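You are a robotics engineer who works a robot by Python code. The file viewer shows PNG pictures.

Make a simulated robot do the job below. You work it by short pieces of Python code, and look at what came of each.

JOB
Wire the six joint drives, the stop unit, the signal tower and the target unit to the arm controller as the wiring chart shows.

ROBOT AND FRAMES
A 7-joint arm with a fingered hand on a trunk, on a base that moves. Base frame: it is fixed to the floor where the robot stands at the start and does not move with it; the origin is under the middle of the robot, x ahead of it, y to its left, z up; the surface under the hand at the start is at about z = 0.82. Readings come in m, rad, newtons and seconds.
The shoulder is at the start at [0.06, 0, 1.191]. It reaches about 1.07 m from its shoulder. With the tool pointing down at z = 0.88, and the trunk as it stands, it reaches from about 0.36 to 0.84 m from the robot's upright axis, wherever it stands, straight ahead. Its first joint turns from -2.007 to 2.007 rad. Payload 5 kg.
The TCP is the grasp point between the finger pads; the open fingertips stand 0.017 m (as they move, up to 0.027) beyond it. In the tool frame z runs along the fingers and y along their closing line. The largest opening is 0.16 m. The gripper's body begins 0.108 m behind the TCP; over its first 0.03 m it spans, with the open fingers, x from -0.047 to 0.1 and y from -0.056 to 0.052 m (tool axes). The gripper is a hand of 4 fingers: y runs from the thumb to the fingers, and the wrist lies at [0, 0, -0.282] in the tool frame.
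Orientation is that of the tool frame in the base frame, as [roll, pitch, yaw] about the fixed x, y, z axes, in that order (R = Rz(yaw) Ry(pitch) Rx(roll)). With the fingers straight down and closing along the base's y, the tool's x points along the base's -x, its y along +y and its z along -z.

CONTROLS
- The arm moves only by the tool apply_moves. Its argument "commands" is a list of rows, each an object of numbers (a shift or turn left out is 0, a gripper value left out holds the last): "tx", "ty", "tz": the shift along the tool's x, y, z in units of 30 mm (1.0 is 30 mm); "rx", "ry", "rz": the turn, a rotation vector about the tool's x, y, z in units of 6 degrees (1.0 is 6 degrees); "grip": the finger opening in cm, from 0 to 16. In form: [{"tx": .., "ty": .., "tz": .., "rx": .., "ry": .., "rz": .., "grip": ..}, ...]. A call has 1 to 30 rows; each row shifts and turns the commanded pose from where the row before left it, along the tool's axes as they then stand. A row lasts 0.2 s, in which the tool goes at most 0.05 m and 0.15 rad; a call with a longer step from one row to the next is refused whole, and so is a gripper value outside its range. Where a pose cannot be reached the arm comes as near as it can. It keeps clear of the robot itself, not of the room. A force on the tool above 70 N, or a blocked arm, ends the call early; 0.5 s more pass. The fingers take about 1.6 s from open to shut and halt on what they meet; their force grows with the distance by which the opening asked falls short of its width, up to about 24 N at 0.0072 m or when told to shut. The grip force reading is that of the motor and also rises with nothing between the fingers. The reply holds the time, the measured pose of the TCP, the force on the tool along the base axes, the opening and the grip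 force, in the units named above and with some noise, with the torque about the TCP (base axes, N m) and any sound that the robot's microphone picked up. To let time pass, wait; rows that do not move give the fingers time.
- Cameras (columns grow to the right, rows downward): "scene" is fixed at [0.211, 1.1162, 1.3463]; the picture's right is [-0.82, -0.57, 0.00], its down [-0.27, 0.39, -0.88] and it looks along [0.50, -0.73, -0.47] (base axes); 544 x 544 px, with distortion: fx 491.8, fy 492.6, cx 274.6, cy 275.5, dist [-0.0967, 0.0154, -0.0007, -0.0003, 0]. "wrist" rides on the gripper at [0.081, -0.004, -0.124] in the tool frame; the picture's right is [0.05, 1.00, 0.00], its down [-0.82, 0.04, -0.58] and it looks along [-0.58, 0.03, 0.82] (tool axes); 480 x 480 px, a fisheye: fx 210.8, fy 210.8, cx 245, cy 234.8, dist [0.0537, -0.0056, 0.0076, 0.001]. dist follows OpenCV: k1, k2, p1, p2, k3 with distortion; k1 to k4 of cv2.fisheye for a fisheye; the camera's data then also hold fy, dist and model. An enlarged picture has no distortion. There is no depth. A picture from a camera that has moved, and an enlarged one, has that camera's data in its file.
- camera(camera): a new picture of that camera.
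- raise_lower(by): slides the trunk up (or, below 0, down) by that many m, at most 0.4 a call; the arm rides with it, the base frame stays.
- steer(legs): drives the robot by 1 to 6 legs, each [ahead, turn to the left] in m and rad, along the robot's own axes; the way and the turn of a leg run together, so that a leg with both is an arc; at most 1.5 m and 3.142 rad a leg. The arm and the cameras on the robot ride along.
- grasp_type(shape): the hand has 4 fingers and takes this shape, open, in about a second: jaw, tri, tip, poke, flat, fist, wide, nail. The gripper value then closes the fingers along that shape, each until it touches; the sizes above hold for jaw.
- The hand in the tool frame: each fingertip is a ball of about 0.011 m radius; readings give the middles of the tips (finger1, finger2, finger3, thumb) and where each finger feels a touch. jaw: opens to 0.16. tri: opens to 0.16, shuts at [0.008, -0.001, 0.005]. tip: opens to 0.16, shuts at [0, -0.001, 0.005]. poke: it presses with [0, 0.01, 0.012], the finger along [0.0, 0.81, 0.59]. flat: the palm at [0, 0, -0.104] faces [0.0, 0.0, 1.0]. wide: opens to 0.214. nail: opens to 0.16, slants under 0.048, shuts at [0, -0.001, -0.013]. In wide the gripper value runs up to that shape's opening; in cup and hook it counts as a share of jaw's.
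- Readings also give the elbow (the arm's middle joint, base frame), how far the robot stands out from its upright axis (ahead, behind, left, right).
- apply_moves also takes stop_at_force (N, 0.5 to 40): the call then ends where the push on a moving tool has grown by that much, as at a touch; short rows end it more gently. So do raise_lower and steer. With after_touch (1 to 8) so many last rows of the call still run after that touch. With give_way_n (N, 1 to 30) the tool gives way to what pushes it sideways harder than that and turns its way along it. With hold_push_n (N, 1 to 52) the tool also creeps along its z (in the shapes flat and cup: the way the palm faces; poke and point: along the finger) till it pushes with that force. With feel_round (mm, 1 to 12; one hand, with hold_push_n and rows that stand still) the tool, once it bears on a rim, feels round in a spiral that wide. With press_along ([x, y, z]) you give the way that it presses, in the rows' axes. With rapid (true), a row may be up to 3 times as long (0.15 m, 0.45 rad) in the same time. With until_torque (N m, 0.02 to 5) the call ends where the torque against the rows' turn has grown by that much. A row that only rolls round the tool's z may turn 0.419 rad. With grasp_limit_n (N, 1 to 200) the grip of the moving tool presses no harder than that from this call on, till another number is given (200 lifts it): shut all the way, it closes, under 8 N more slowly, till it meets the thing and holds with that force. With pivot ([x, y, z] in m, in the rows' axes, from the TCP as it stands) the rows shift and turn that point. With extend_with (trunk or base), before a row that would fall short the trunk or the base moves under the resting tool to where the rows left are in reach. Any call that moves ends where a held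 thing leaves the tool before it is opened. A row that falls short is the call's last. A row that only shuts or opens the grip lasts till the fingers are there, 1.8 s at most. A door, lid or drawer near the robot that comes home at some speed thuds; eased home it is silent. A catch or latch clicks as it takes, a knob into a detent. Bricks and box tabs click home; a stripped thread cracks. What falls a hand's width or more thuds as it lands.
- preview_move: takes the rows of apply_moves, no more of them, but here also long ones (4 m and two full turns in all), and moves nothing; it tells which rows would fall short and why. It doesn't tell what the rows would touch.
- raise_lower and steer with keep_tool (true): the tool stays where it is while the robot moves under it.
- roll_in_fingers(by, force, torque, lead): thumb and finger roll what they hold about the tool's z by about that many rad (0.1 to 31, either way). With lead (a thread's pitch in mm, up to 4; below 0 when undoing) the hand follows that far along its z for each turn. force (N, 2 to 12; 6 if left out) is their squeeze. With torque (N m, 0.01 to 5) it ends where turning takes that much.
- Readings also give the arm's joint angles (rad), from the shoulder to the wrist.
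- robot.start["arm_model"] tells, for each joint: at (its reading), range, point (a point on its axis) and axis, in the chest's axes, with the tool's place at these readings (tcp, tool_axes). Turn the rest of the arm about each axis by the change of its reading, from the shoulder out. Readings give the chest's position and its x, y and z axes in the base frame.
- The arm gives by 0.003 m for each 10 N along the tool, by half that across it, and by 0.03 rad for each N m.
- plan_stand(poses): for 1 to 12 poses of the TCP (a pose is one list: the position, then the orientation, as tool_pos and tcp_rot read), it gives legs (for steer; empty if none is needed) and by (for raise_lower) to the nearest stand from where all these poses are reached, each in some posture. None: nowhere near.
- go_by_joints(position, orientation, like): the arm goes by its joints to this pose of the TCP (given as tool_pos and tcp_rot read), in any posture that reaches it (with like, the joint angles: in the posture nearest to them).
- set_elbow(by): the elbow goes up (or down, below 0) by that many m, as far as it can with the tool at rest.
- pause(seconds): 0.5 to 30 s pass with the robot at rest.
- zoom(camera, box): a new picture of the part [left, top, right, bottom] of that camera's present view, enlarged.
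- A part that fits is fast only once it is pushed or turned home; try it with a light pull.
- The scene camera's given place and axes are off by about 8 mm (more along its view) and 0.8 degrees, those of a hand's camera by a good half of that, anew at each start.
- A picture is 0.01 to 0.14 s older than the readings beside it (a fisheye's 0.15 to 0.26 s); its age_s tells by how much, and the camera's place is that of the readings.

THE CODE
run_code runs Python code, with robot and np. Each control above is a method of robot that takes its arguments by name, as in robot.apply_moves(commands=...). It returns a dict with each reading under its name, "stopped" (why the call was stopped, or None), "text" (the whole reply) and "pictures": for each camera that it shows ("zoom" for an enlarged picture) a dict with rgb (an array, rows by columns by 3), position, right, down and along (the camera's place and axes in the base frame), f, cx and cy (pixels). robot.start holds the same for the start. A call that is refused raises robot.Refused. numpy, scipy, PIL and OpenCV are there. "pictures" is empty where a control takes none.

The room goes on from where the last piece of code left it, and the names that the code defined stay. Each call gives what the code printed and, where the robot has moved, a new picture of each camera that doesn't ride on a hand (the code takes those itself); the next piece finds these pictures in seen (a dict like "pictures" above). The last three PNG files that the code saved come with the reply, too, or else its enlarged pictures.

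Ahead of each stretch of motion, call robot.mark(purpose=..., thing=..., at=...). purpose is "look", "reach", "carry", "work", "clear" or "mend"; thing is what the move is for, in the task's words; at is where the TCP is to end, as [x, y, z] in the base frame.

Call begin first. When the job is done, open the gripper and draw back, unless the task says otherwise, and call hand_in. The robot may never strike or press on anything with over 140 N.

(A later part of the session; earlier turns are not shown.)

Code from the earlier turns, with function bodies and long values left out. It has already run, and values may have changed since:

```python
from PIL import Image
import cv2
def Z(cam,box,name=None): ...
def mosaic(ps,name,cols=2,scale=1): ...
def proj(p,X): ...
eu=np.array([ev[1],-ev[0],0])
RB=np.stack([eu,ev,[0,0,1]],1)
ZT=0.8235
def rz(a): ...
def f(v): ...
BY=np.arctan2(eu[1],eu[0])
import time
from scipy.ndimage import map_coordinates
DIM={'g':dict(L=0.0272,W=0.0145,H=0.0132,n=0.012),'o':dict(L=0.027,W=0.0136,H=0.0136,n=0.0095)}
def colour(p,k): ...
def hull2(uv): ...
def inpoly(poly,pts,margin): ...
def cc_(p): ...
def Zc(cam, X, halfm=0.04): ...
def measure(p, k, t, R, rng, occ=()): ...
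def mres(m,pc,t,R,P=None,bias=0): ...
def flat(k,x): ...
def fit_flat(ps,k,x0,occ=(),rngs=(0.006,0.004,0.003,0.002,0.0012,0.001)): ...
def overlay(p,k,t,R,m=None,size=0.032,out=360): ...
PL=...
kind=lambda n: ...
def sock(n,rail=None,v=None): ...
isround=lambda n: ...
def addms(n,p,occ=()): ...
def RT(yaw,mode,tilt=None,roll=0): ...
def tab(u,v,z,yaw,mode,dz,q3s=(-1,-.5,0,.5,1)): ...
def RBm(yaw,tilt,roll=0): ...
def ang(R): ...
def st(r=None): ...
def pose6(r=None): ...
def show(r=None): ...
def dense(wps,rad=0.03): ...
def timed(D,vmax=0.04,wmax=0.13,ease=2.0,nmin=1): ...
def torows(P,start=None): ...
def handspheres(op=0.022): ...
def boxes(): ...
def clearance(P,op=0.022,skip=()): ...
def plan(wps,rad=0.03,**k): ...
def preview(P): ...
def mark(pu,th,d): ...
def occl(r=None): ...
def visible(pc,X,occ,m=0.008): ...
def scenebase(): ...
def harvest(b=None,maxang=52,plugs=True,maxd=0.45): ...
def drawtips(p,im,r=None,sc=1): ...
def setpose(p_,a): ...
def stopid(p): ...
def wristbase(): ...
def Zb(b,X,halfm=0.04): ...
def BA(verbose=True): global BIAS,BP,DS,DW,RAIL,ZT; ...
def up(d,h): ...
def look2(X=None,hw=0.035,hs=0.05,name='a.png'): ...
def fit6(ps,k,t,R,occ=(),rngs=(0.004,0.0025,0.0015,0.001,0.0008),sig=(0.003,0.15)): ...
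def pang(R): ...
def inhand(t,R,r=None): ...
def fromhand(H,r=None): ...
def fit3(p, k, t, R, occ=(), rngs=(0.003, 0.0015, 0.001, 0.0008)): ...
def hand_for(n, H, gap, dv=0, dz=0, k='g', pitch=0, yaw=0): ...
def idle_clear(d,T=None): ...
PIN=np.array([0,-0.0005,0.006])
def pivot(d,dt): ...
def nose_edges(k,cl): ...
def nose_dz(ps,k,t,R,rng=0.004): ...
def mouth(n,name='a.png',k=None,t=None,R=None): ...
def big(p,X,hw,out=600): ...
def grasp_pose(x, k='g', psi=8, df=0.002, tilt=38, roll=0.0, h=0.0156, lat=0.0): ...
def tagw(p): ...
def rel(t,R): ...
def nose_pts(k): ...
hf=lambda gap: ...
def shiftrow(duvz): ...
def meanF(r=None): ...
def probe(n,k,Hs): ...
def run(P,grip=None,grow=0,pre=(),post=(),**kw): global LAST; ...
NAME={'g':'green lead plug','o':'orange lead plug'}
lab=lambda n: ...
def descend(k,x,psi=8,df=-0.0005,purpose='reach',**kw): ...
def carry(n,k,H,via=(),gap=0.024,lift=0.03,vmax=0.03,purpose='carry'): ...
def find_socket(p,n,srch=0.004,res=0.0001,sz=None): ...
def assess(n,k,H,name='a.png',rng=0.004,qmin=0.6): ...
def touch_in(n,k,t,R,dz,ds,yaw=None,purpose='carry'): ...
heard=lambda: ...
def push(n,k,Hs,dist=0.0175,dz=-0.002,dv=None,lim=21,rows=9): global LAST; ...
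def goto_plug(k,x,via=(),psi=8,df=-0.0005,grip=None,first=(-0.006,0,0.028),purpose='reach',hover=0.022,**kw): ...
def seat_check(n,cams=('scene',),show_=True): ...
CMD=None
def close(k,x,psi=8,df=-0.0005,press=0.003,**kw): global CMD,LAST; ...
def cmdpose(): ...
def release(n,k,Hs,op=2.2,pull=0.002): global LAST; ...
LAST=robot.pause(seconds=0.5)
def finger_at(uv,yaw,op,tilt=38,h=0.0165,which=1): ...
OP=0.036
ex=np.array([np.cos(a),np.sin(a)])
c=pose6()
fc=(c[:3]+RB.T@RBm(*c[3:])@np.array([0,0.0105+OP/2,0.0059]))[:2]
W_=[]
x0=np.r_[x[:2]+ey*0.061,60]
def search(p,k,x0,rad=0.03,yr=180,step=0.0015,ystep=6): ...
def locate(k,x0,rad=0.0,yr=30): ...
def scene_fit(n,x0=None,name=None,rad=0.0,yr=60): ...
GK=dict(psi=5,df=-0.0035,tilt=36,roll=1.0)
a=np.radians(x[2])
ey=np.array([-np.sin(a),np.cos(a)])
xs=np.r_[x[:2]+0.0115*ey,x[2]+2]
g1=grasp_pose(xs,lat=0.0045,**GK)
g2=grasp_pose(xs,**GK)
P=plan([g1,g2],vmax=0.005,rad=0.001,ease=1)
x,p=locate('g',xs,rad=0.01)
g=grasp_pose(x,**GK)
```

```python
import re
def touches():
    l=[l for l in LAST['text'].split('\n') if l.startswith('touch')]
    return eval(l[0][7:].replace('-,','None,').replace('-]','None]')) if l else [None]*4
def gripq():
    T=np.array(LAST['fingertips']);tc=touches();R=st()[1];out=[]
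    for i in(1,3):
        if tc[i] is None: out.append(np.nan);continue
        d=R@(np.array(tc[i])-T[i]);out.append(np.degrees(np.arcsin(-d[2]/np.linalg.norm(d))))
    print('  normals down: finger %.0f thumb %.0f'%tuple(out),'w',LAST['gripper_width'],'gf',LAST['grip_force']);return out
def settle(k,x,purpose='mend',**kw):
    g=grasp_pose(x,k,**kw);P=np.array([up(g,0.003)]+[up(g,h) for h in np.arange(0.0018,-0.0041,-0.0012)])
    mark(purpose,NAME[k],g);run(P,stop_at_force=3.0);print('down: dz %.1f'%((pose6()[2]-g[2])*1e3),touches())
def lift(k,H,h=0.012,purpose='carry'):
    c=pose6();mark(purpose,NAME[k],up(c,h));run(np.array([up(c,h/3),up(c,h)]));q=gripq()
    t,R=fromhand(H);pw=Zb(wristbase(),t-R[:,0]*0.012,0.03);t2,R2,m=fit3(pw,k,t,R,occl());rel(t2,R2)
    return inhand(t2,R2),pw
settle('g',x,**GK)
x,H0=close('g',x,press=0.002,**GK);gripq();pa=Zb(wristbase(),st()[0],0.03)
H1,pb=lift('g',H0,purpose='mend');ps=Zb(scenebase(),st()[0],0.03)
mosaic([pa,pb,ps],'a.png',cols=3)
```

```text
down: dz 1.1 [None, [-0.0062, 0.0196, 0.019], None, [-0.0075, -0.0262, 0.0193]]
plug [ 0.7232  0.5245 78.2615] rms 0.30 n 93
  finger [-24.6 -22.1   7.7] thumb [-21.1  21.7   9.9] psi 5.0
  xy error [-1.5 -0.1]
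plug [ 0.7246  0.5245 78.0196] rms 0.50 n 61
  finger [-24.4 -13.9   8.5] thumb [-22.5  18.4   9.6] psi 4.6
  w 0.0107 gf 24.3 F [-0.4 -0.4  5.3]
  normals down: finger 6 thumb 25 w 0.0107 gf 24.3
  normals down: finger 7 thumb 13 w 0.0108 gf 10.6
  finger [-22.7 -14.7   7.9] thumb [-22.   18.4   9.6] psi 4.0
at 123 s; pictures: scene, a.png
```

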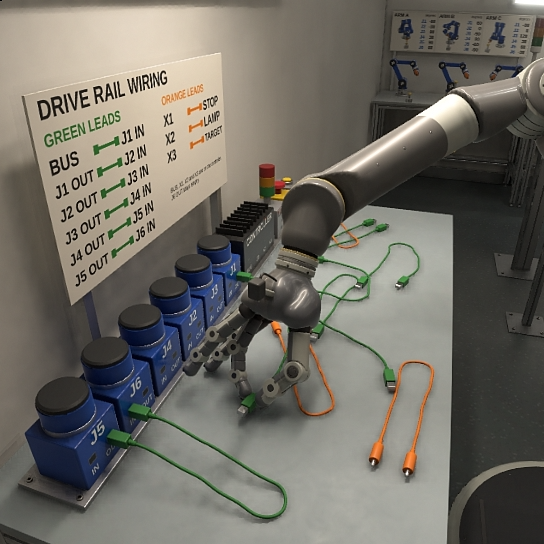

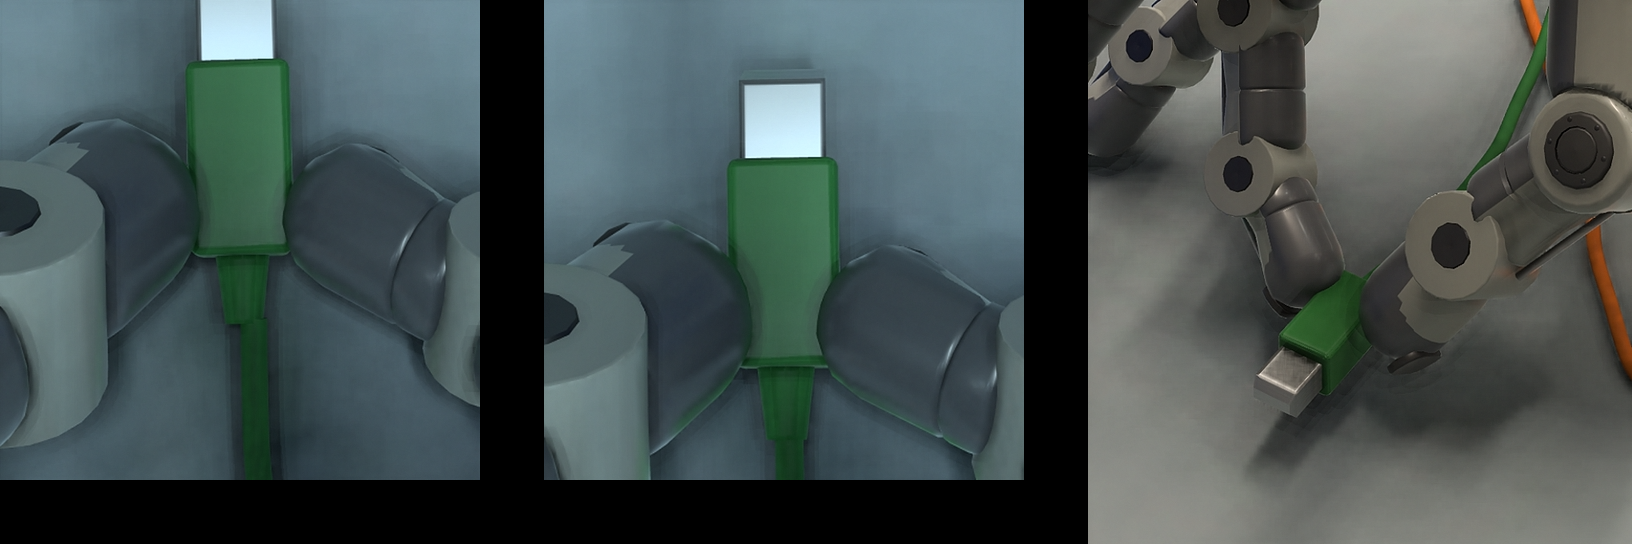

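```python
def handspheres(op=0.022):
    S=[]
    def chain(pts,rs):
        for a,b,ra,rb in zip(pts[:-1],pts[1:],rs[:-1],rs[1:]):
            for t in np.linspace(0,1,4): S.append(np.r_[np.array(a)*(1-t)+np.array(b)*t,ra*(1-t)+rb*t])
    for x in(-.03,.03):
        chain([(x,.035,-.115),(x,.085,-.075),(x,.112,-.042),(x,.125,-.015)] if op>0.012 else [(x,.035,-.115),(x,.07,-.063),(x,.088,-.025),(x,.094,.005)],[.015,.014,.013,.011])
    for s in(-1,1): chain([(0,s*.035,-.115),(0,s*(.04+op/4),-.055),(0,s*(.028+op/2),-.014),(0,s*(.012+op/2),.005)],[.015,.014,.013,.012])
    S+=[[0,0,-.15,.055],[0,0,-.22,.045],[0,0,-.282,.055],[.085,-.004,-.128,.022]]
    return np.array(S)
def ins_yaw(n,k,H):
    cl=idle_clear(hand_for(n,H,-0.001,k=k),np.array([[0.03,0.094,0.005]]))[0]
    return float(np.clip(np.degrees((cl+0.0015)/0.094),-4,0))
def carry(n,k,H,via=(),gap=0.024,rise=0.036,vmax=0.03,purpose='carry',back=0.025):
    c=pose6();yw=ins_yaw(n,k,H);d=hand_for(n,H,gap,k=k,yaw=yw);d0=hand_for(n,H,gap+back,k=k,yaw=yw)
    P=plan([up(c,rise)]+list(via)+[d0,d],rad=0.025,vmax=vmax,wmax=0.11)
    cl=clearance(P,0.01);print('carry rows',len(P),cl,'yaw %.1f'%yw);assert min([1]+[v for q,v in cl.items() if q!='table'])>0.002
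    pv=preview(P);assert 'every row is in reach' in pv,pv
    mark(purpose,NAME[k]+' to '+lab(n),d);run(P);show();gripq()
def touch_in(n,k,t,R,dz,ds,yaw=None,purpose='carry'):
    H=inhand(t+[0,0,dz],R)
    if yaw is None: yaw=ins_yaw(n,k,H)
    L=DIM[k]['n'];hf=lambda gap:hand_for(n,H,gap-ds[0],dv=ds[1],k=k,yaw=yaw)
    P=np.r_[plan([hf(L+0.006),hf(L+0.002)],vmax=0.004,rad=0.003,ease=1),[hf(g) for g in np.arange(L+0.0008,L-0.0075,-0.0012)]]
    mark(purpose,NAME[k]+' to '+lab(n),hf(L-0.0025));run(P,stop_at_force=4.0);print('yaw %.1f'%yaw)
    Hs=inhand(*fit3(Zb(wristbase(),fromhand(H)[0]-eu*0.006,0.036),k,*fromhand(H),occl())[:2]);probe(n,k,Hs);gripq();mouth(n,'b.png');return Hs
c=pose6()
carry('J4O','g',H1,via=[c+[0.012,-0.012,0.034,-45,0,0]],rise=0.025)
t,R,dz,ds=assess('J4O','g',H1)
```

```text
carry rows 17 {'table': 0.0061} yaw -3.6
t 127.1 pose [ 0.8115  0.4749  0.8771 -7.4825 36.048   1.1857] F(uvz) [ 0.3 -0.1 -0.5] w 0.0109 gf 10.6 stop None
  q [-0.552, 0.553, -0.173, 1.506, -0.611, 0.686, 2.306] tips [[0.0296, 0.0921, 0.0052], [0.0002, 0.0137, 0.0065], [-0.0293, 0.0919, 0.0051], [-0.0005, -0.0183, 0.0043]]
  torque: [0.02, -0.01, -0.04] | touch: [-, [-0.0005, 0.0078, 0.0055], -, [-0.0013, -0.0081, 0.0077]] | joints allow a turn about the tool's z of: [1.92, -5.585]
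  normals down: finger -5 thumb 19 w 0.0109 gf 10.6
front [-21.3   0.6  -1.3] ang [-2.   0.1 -0.1] n 57 | socket [ 0.92 -0.4  -2.  ] | scene dz 0.6 [17. 10. 13.] [ 0.6 -1.1 -3.3]
  finger [-22.7 -13.4   7.5] thumb [-21.5  18.6   9.6] psi 5.5
at 129 s; pictures: scene, a.png
```

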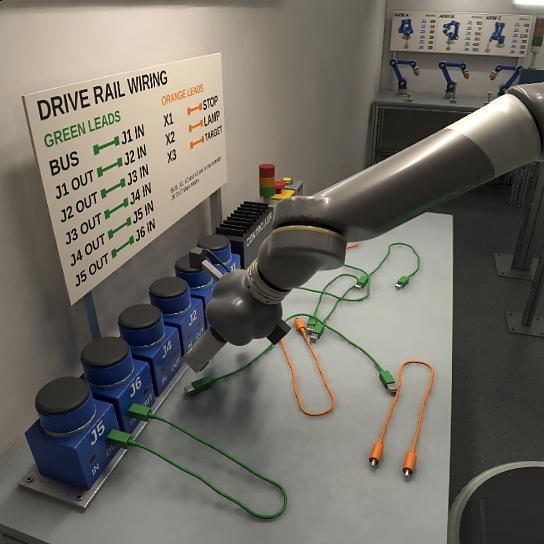

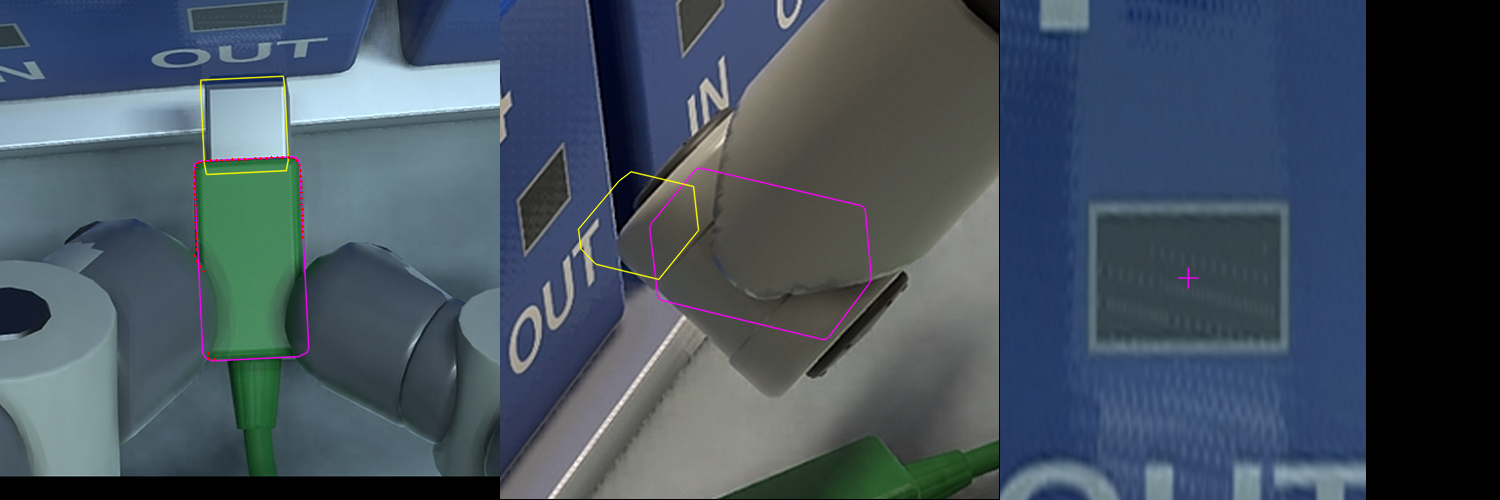

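```python
a=Z('scene',[255,295,345,385]);b=Z('scene',[165,335,265,435]);c_=Z('scene',[340,330,430,420]);d_=Z('scene',[300,235,400,335])
mosaic([a,b,c_,d_],'a.png')
Image.fromarray(wristbase()['rgb']).resize((900,900)).save('b.png')
```

```text
at 129 s; pictures: a.png, b.png
```

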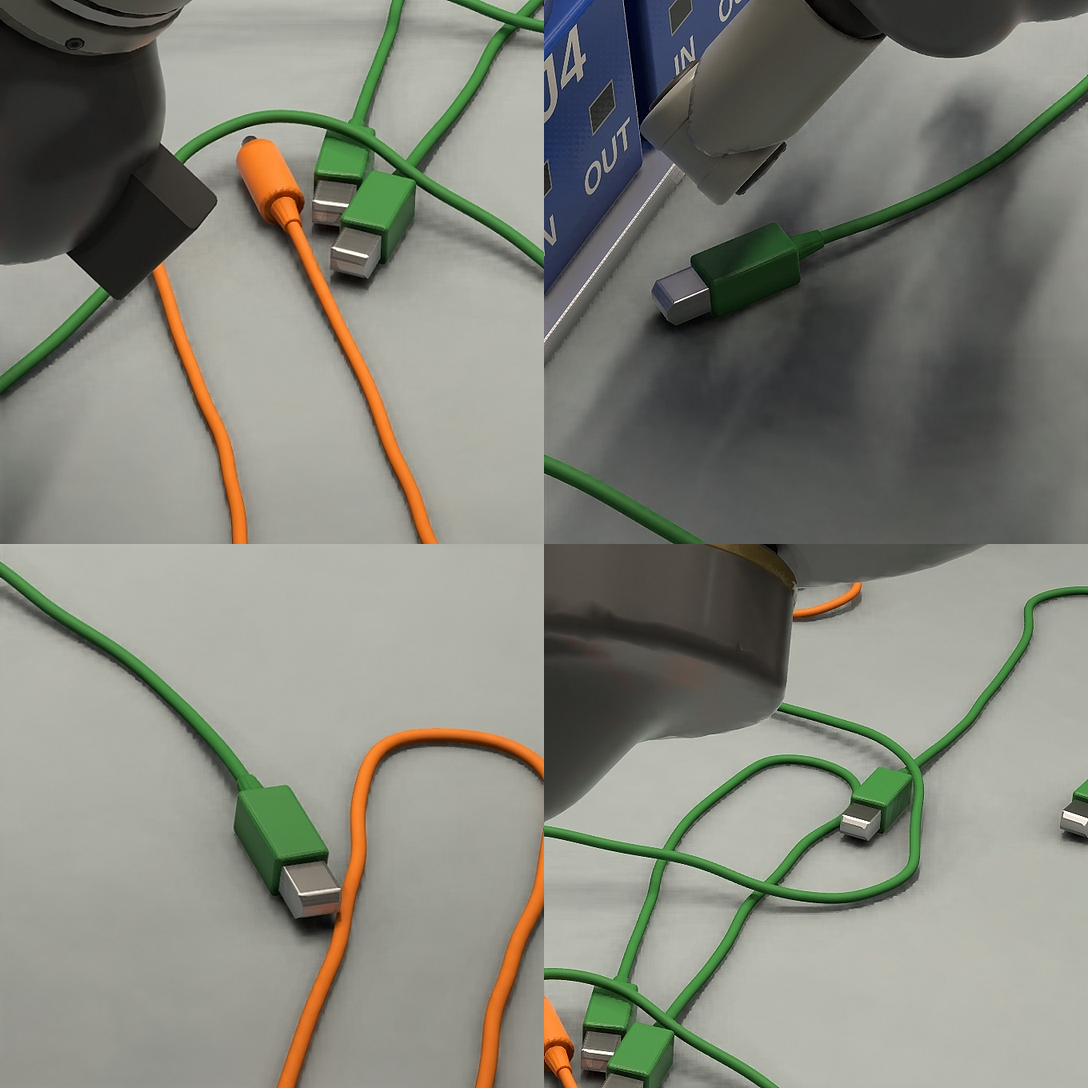

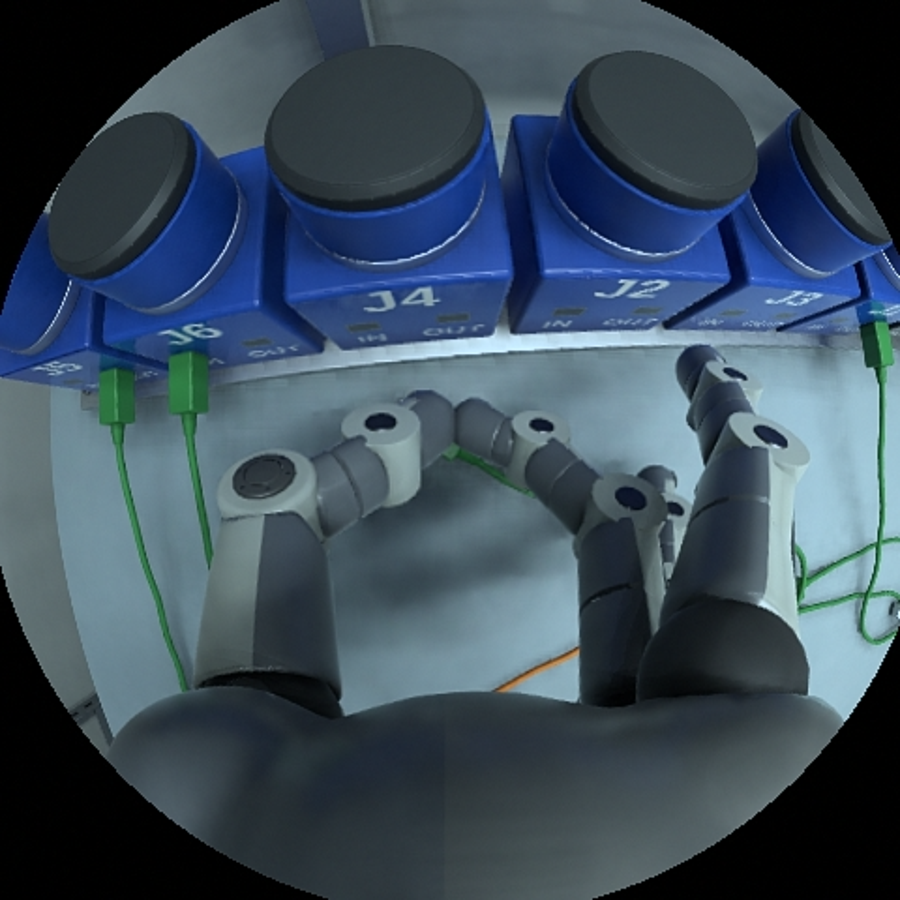

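```python
x=scene_fit('G2a2',[0.815,0.5,54],rad=0.015);PL['G2a2']=x
u,v,a=x;a=np.radians(a);ex=np.array([np.cos(a),np.sin(a)]);ey=np.array([-ex[1],ex[0]])
f0=np.array([u,v])-0.021*ex-0.0225*ey;OP=0.034;hh=0.0178
A0=finger_at(f0,4,OP,tilt=36,h=hh);fe=np.array([0.739,0.4985])
W_=[]
for s in np.linspace(0,1,9)[1:]:
    f=f0+(fe-f0)*s+np.array([0.3,0.95])*0.007*np.sin(np.pi*s);W_.append(finger_at(f,4+(68-4)*s**1.6,OP,tilt=36,h=hh))
P=np.r_[plan([up(A0,0.022),A0],vmax=0.01,rad=0.008),timed(dense([A0]+W_,0.004),vmax=0.007,ease=1)]
print(len(P),clearance(P,OP),[idle_clear(d,np.array([[0.03,0.124,-0.014]]))[0].round(3) for d in P[-8:]])
mark('mend','green lead plug',P[-1]);run(P,grip=OP*100,stop_at_force=5.0);show()
x,p=locate('g',[0.725,0.52,75],rad=0.02);rel(*flat('g',x));g=grasp_pose(x,**GK);print(g-pose6(),idle_clear(g,np.array([[0.03,0.124,-0.014]])))
look2(hw=0.045);
```

```text
search [ 0.8195  0.4925 48.    ] 0.95
G2a2 scene [ 0.8199  0.4953 51.5811] rms 0.72 81 of 116 was [ 0.8076  0.5113 56.7734]
24 {'table': 0.0049, 'plate': 0.0153, 'drives': 0.0044, 'cyl': 0.0094} [np.float64(0.01), np.float64(0.009), np.float64(0.009), np.float64(0.009), np.float64(0.01), np.float64(0.011), np.float64(0.013), np.float64(0.014)]
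t 136.2 pose [ 0.712   0.5079  0.8422 67.9781 36.3261 -0.3043] F(uvz) [ 0.1 -0.1  0.3] w 0.0344 gf 0.0 stop None
  q [0.539, 0.724, 1.033, 1.724, -0.386, 0.654, 0.641] tips [[0.0304, 0.1223, -0.0132], [-0.0003, 0.0279, 0.0063], [-0.0299, 0.1256, -0.0151], [0.0005, -0.0304, 0.0039]]
  torque: [0.02, 0.01, -0.03] | joints allow a turn about the tool's z of: [3.142, -4.014]
search [ 0.7245  0.5195 81.    ] 1.0
plug [ 0.7262  0.5185 77.8732] rms 0.61 n 74
  finger [-14.7 -16.4  10.7] thumb [-5.5 41.1 12.8] psi 9.9
[ 0.0085 -0.015  -0.0041  4.8951 -0.3261  1.3043] (np.float64(0.0034466754358125733), array([0.8442, 0.4715, 0.8649]))
at 137 s; pictures: scene, a.png
```

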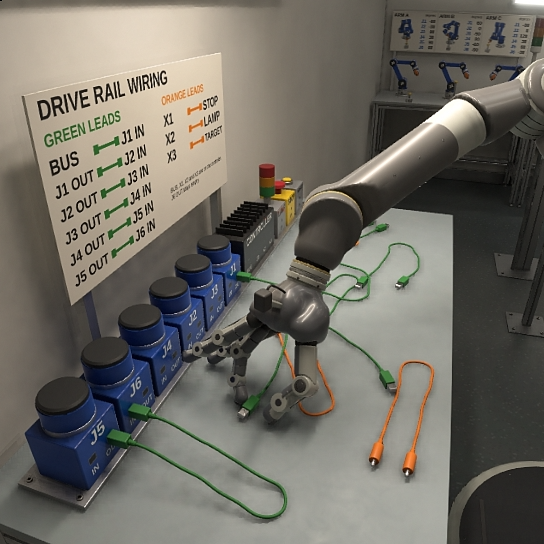

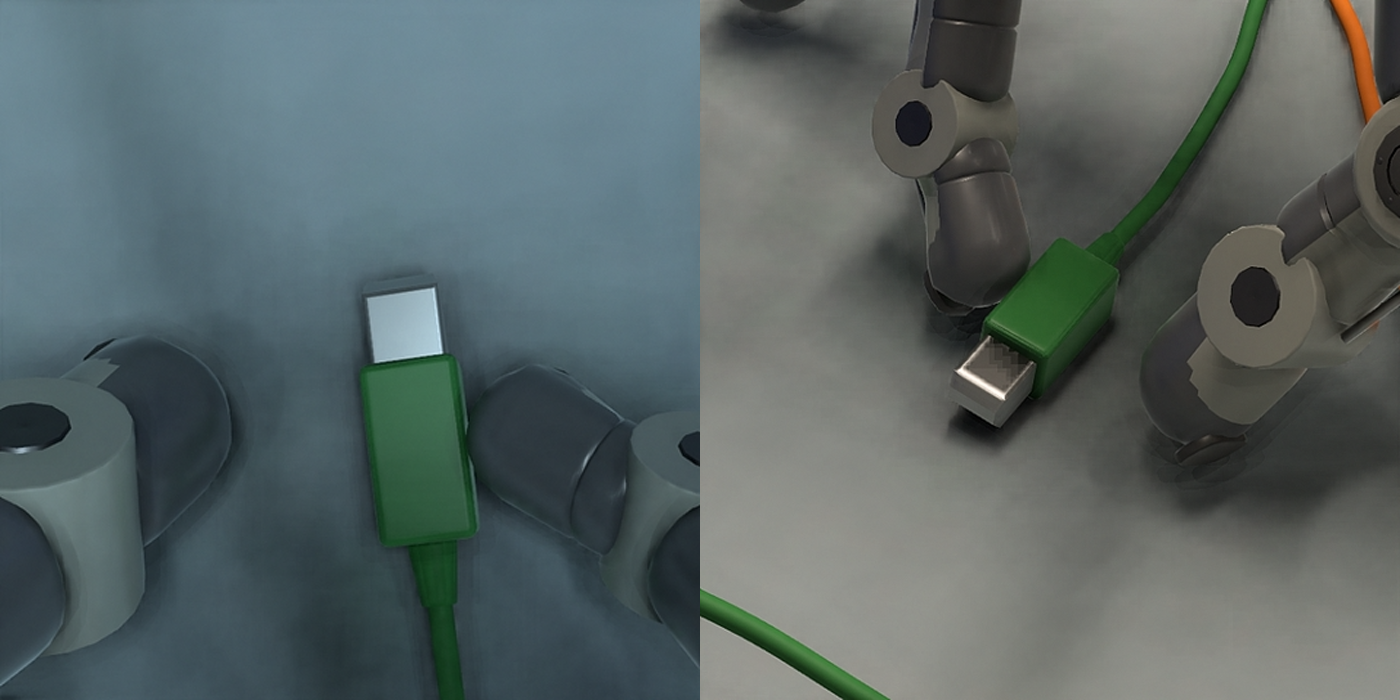

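```python
GK=dict(psi=5,df=-0.003,tilt=36,roll=1.0)
g=grasp_pose(x,**GK);mark('mend','green lead plug',g)
run(plan([up(g,0.0035)],vmax=0.006,ease=1),grip=2.2,grow=2)
x,p=locate('g',x,rad=0.006);settle('g',x,**GK)
x,H0=close('g',x,press=0.002,**GK)
H1,pb=lift('g',H0,h=0.017,purpose='mend')
def watch(k,H,n=3,dt=0.6):
    global LAST
    ims=[]
    for i in range(n):
        LAST=robot.pause(seconds=dt);t,R=fromhand(H);pw=Zb(wristbase(),t-R[:,0]*0.012,0.03)
        print('F',meanF().round(2),'tq',(RB.T@np.array(LAST['torque'])).round(2),end='');gripq();ims.append(pw)
        if touches()[1] is None: break
        rel(*fit3(pw,k,t,R,occl())[:2])
    return ims
def turned(c,dyaw,duvz=(0,0,0)):
    e=c.copy();pc=c[:3]+RB.T@RBm(*c[3:])@PIN;e[3]+=dyaw;e[:3]=pc-RB.T@RBm(*e[3:])@PIN+duvz;return e
d=turned(pose6(),-45,(0.01,-0.005,0));P=plan([d],wmax=0.11);print(clearance(P,0.01))
mark('mend','green lead plug',d);run(P)
ims=watch('g',H1,2)
mosaic([pb]+ims,'a.png',cols=3);Z('scene',[220,270,420,470],'b.png');
```

```text
search [ 0.7247  0.5155 77.8732] 0.99
plug [ 0.7266  0.5163 76.6345] rms 0.30 n 74
down: dz 0.9 [None, None, None, [-0.0082, -0.026, 0.0186]]
plug [ 0.7255  0.5173 75.4756] rms 0.36 n 94
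  finger [-25.7 -23.5   7.2] thumb [-24.1  21.5   9.7] psi 3.9
  xy error [-1.3  1.3]
plug [ 0.7265  0.517  74.4661] rms 0.80 n 59
  finger [-24.3 -13.8   8.2] thumb [-22.8  18.1   9. ] psi 3.1
  w 0.0118 gf 24.2 F [ 0.2 -1.2  6.5]
  normals down: finger 4 thumb 11 w 0.0112 gf 10.5
  finger [-23.6 -13.8   7.7] thumb [-22.8  18.3   9. ] psi 3.2
{'table': 0.003}
F [ 0.13 -0.03 -0.23] tq [-0.    0.02 -0.03]  normals down: finger 6 thumb 7 w 0.0116 gf 10.6
  finger [-23.8 -14.9   7.7] thumb [-23.4  18.2   8.8] psi 3.6
F [-0.09  0.21 -0.05] tq [ 0.02  0.03 -0.03]  normals down: finger 5 thumb 9 w 0.0116 gf 10.8
  finger [-23.8 -14.9   7.7] thumb [-23.4  18.2   8.8] psi 3.6
at 146 s; pictures: scene, a.png, b.png
```

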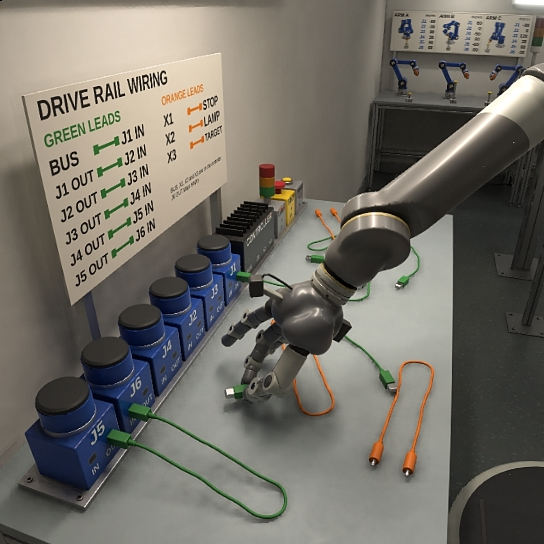

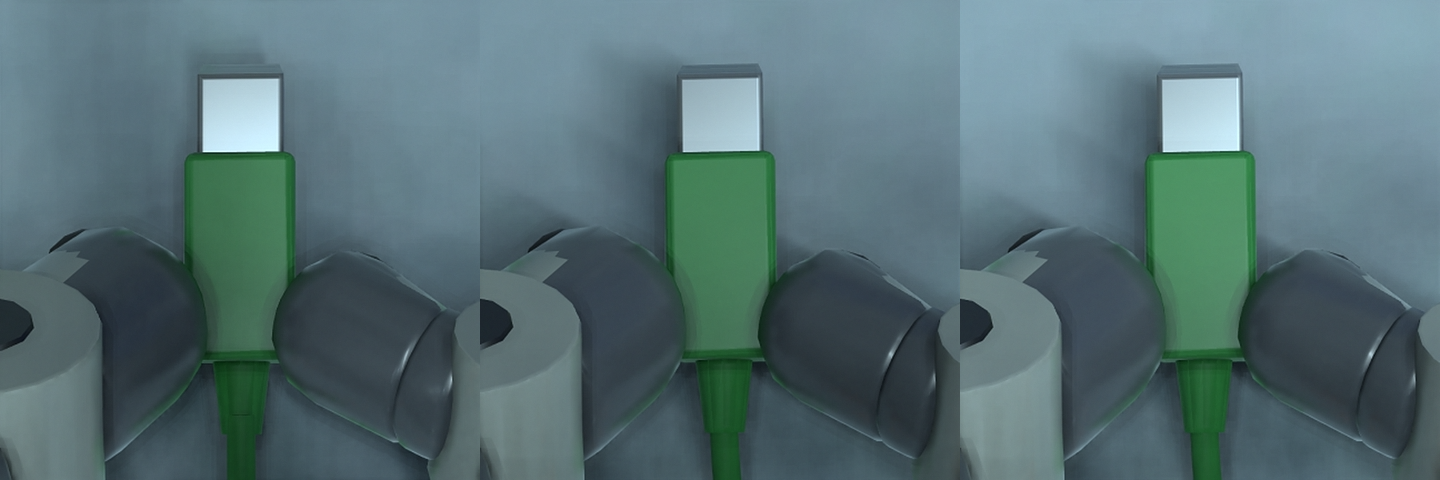

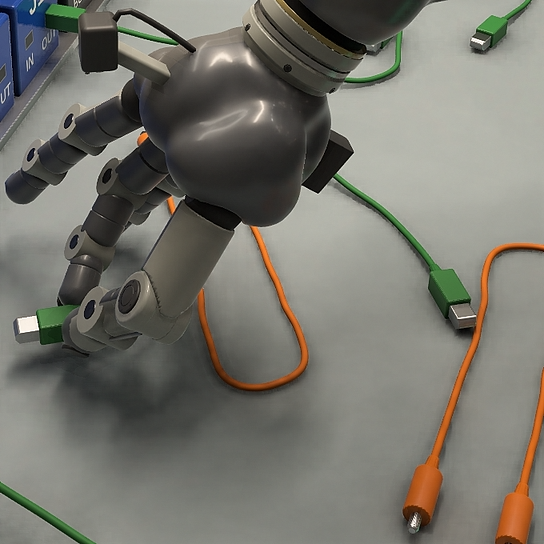

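```python
d=turned(pose6(),-32,(-0.008,-0.008,0.004));P=plan([d],wmax=0.11);print(clearance(P,0.01))
mark('mend','green lead plug',d);run(P);print(LAST['clock']);gripq()
ims=[]
for i in range(4):
    t,R=fromhand(H1);ims.append(Zb(wristbase(),t-R[:,0]*0.012,0.03));time.sleep(0.5)
ims+=watch('g',H1,2);print(LAST['clock'])
mosaic(ims,'a.png',cols=3);Image.fromarray(wristbase()['rgb']).resize((800,800)).save('b.png')
```

```text
{'table': 0.0034}
147.7
  normals down: finger 5 thumb 16 w 0.0104 gf 10.8
F [-0.2  -0.15  0.09] tq [ 0.02  0.   -0.01]  normals down: finger nan thumb nan w 0.0 gf 23.6
150.4
at 153 s; pictures: scene, a.png, b.png
```

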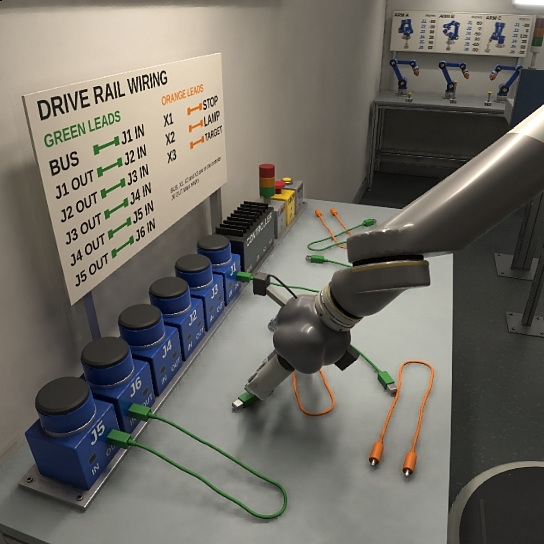

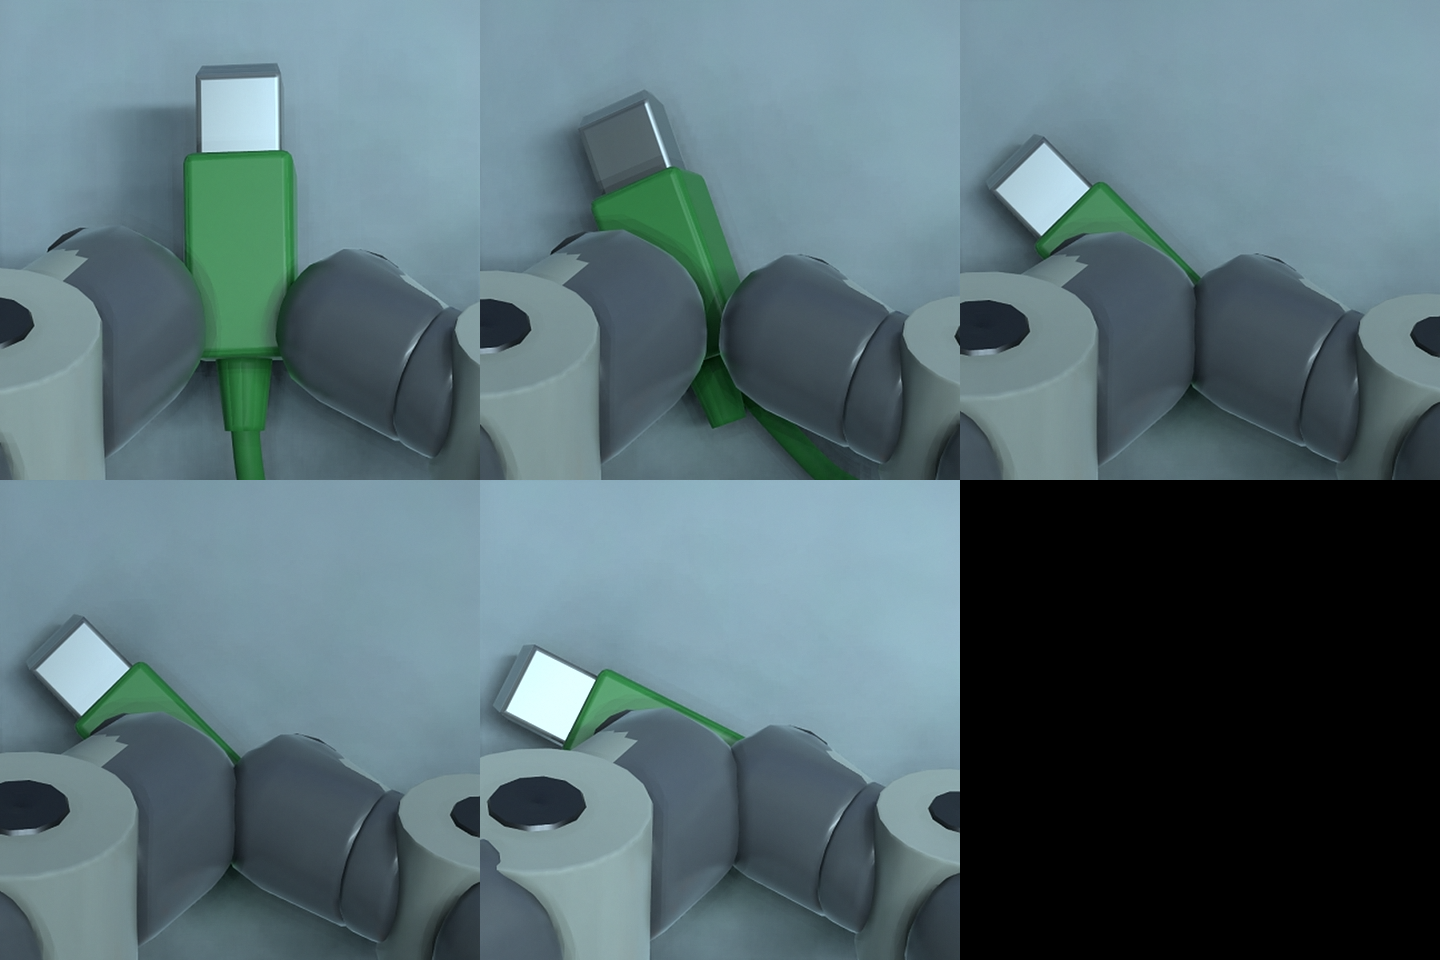

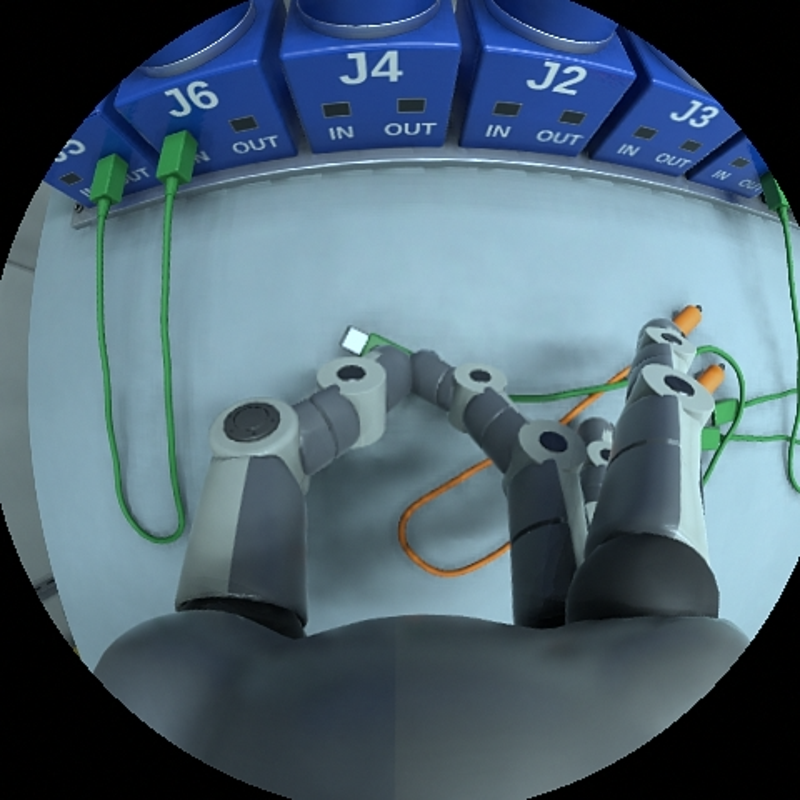

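```python
x=scene_fit('G2a2',[0.73,0.51,72],rad=0.02);PL['G2a2']=x
g=grasp_pose(x,**GK);hov=up(g,0.03);print(idle_clear(g,np.array([[0.03,0.124,-0.014]])))
c=pose6();P=plan([up(c,0.015),hov]);print(clearance(P))
mark('mend','green lead plug',hov);run(P)
LAST=robot.grasp_type(shape='nail');show()
LAST=robot.apply_moves(commands=[{'grip':2.4}]);show()
pw,ps=look2(X=st()[0],hw=0.045,hs=0.05)
```

```text
search [  0.7265   0.5125 108.    ] 0.73
G2a2 scene [  0.7215   0.5106 123.7704] rms 1.94 16 of 107 was [ 0.8199  0.4953 51.5811]
(np.float64(0.00999642691889836), array([0.8377, 0.5622, 0.8649]))
{'plate': 0.019, 'drives': -0.0159, 'cyl': -0.0109}
t 157.1 pose [ 0.7187  0.4824  0.8597 -5.8319 35.925   0.3059] F(uvz) [ 1.2 -0.2 -0.3] w 0.1599 gf 0.1 stop None
  q [-0.665, 0.389, -0.18, 1.815, -0.791, 0.593, 2.574] tips [[0.0297, 0.1178, -0.0083], [0.0004, 0.0846, 0.0084], [-0.0302, 0.1246, -0.0138], [-0.0001, -0.0869, 0.0061]]
  torque: [0.0, 0.02, -0.02]
t 160.2 pose [ 0.7187  0.4824  0.8597 -5.8319 35.925   0.3059] F(uvz) [-0.2  0.3  0. ] w 0.0237 gf 0.1 stop None
  q [-0.665, 0.389, -0.18, 1.817, -0.791, 0.593, 2.574] tips [[0.0296, 0.1237, -0.0144], [0.0004, 0.0205, -0.0126], [-0.0302, 0.1246, -0.0138], [-0.0002, -0.0255, -0.0148]]
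  mean force: [-0.17, -0.16, -0.05] | torque: [-0.01, 0.03, -0.02] | joints allow a turn about the tool's z of: [2.094, -5.76]
at 160 s; pictures: scene, a.png
```

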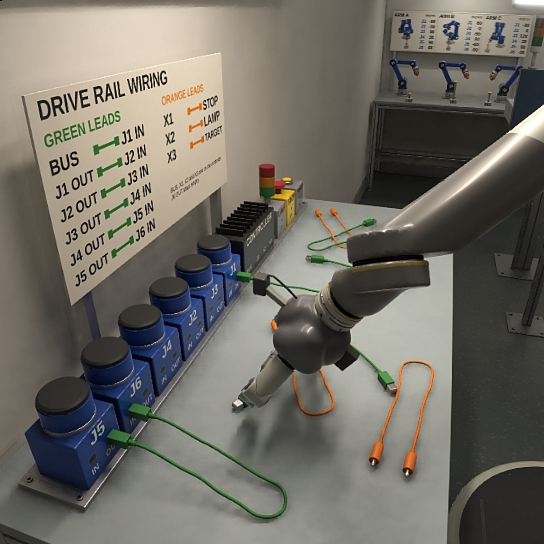

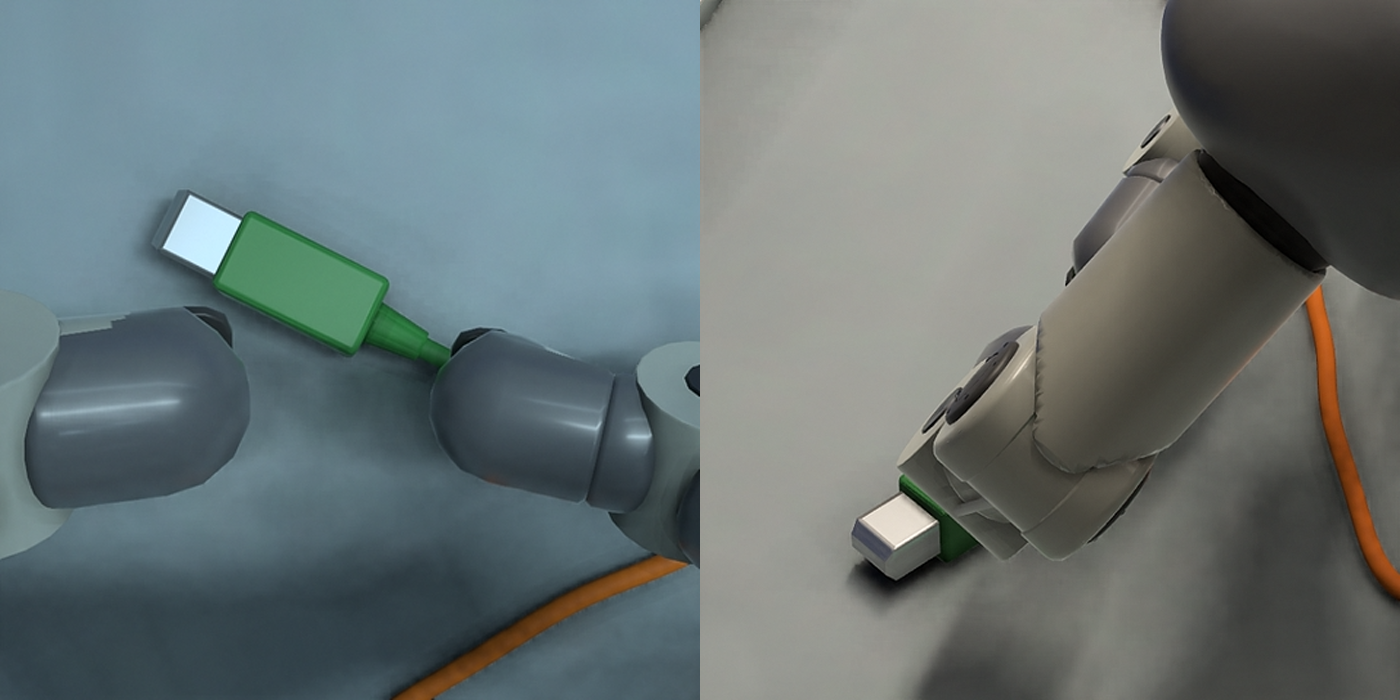

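```python
def run(P,grip=None,grow=0,pre=(),post=(),**kw):
    global LAST
    rows=torows(P,cmdpose())
    if grip is not None: rows[min(grow,len(rows)-1)]['grip']=grip
    rows=list(pre)+rows+list(post)
    for i in range(0,len(rows),30):
        LAST=robot.apply_moves(commands=rows[i:i+30],**kw)
        if LAST['stopped']:
            if 'as much as was asked' not in LAST['stopped']: print('STOPPED:',LAST['stopped'])
            break
    return LAST
def safe(P,op=0.022,m=0.001):
    cl=clearance(P,op);print('rows',len(P),cl);assert min([1]+[v for q,v in cl.items() if q!='table'])>m and cl.get('table',1)>-0.003
    pv=preview(P);assert 'every row is in reach' in pv,pv
    return P
x,p=locate('g',[0.735,0.50,62],rad=0.025,yr=40);PL['G2a2']=x
for psi in(5,8,12):
    g=grasp_pose(x,**dict(GK,psi=psi));print(psi,g,idle_clear(g,np.array([[0.03,0.124,-0.014]]))[0])
```

```text
search [ 0.74   0.499 58.   ] 1.0
plug [ 0.7393  0.5017 60.3515] rms 0.34 n 94
5 [ 0.7258  0.4785  0.8381 55.3515 36.      1.    ] 0.010300078830079783
8 [ 0.7261  0.4792  0.8381 52.3515 36.      1.    ] 0.013205131188073881
12 [ 0.7265  0.4803  0.8381 48.3515 36.      1.    ] 0.017534608397780104
at 160 s; pictures: 641_zoom.png
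```

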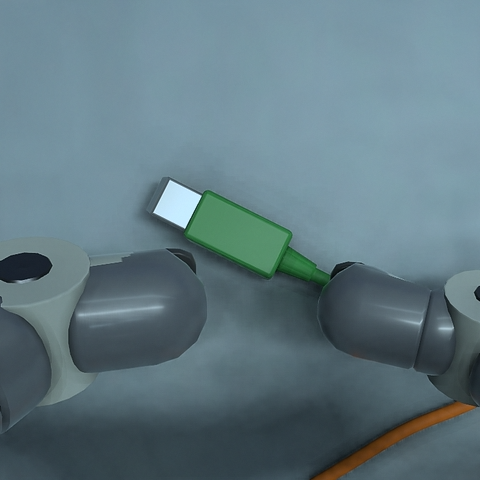

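```python
g=grasp_pose(x,**GK);hov=up(g,0.024)
mark('mend','green lead plug',hov);run(safe(plan([hov],wmax=0.13)))
LAST=robot.grasp_type(shape='tip');LAST=robot.apply_moves(commands=[{'grip':2.2}]);show()
def close(k,x,psi=8,df=-0.0005,press=0.002,limit=None,**kw):
    global LAST,CMD
    x,p=locate(k,x);rel(*flat(k,x));g=grasp_pose(x,k,psi=psi,df=df,**kw);c=pose6()
    dxy=g[:2]-c[:2];print('  xy error',(dxy*1e3).round(1))
    assert np.linalg.norm(dxy)<0.0035 and abs(c[2]-g[2])<0.004
    P0,R0_=st();CMD=(P0+RB@[dxy[0],dxy[1],-press],R0_)
    LAST=robot.apply_moves(commands=[shiftrow([dxy[0],dxy[1],-press]),{'grip':0}],**({'grasp_limit_n':limit} if limit else {}));CMD=CMD+(LAST['clock'],)
    x,p=locate(k,x);t,R=flat(k,x);rel(t,R);print('  w',LAST['gripper_width'],'gf',LAST['grip_force'],'F',meanF().round(1))
    return x,inhand(t,R)
x,p=locate('g',x,rad=0.006);descend('g',x,purpose='mend',**GK)
x,H0=close('g',x,limit=20,**GK)
H1,pb=lift('g',H0,h=0.017,purpose='mend');print(LAST['text'])
```

```text
rows 11 {'drives': 0.0098, 'cyl': 0.0148}
t 166.9 pose [ 0.7252  0.4805  0.8614 55.3004 36.4465  0.9952] F(uvz) [0.4 0.4 0.1] w 0.0216 gf 0.0 stop None
  q [0.494, 0.572, 0.887, 1.768, -0.178, 0.569, 0.728] tips [[0.03, 0.1227, -0.013], [0.0, 0.02, 0.006], [-0.0306, 0.121, -0.0126], [-0.0001, -0.0237, 0.0039]]
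  mean force: [0.07, 0.02, 0.02] | torque: [0.05, 0.02, -0.01] | joints allow a turn about the tool's z of: [2.967, -4.363]
search [ 0.7393  0.5032 60.3515] 0.97
plug [ 0.7386  0.5045 60.4731] rms 0.34 n 93
down: dz 0.8 True ['touch: [-, -, -, [-0.0085, -0.0273, 0.019]]']
plug [ 0.7388  0.5033 60.49  ] rms 0.39 n 94
  finger [-25.1 -21.7   7.2] thumb [-22.9  23.    9.2] psi 4.6
  xy error [-0.2  0.2]
plug [ 0.7397  0.5016 60.3294] rms 0.74 n 54
  finger [-23.7 -13.5   8.4] thumb [-21.5  17.1  11.6] psi 4.6
  w 0.0103 gf 20.1 F [ 1.8 -1.1  4. ]
  normals down: finger 3 thumb 8 w 0.0108 gf 9.1
  finger [-23.9 -14.6   8.6] thumb [-22.1  18.4  10.8] psi 4.7
clock: 171.7
tool_pos: [0.5599, 0.6667, 0.8584]
tcp_rot: [-3.14, -0.622, 1.256]
contact_force: [-0.3, 0.0, 0.3]
torque: [0.03, 0.01, -0.01]
gripper_width: 0.0108
grip_force: 9.1
shape: tip
fingertips: [[0.0301, 0.0937, 0.0047], [-0.0001, 0.0141, 0.0064], [-0.0299, 0.106, 0.0003], [0.0003, -0.019, 0.0042]]
touch: [-, [-0.0017, 0.0067, 0.0058], -, [-0.0005, -0.0089, 0.0054]]
joint angles: [0.464, 0.564, 0.855, 1.761, -0.188, 0.571, 0.737]
elbow: [0.2736, 0.2414, 1.2586]
joints allow a turn about the tool's z of: [2.967, -4.363]
trunk travel left (down, up): [-0.552, 0.438]
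robot x, y, heading: [-0.0148, 0.2239, 0.336]
stands out: [0.797, 0.302, 0.345, 0.345]
chest position: [-0.0139, 0.2223, 0.9433]
chest axes: [[0.9447, 0.3278, -0.0001], [-0.3278, 0.9447, -0.0002], [0.0, 0.0002, 1.0]]
at 172 s; pictures: scene, 650_zoom.png, 653_zoom.png, 656_zoom.png
```

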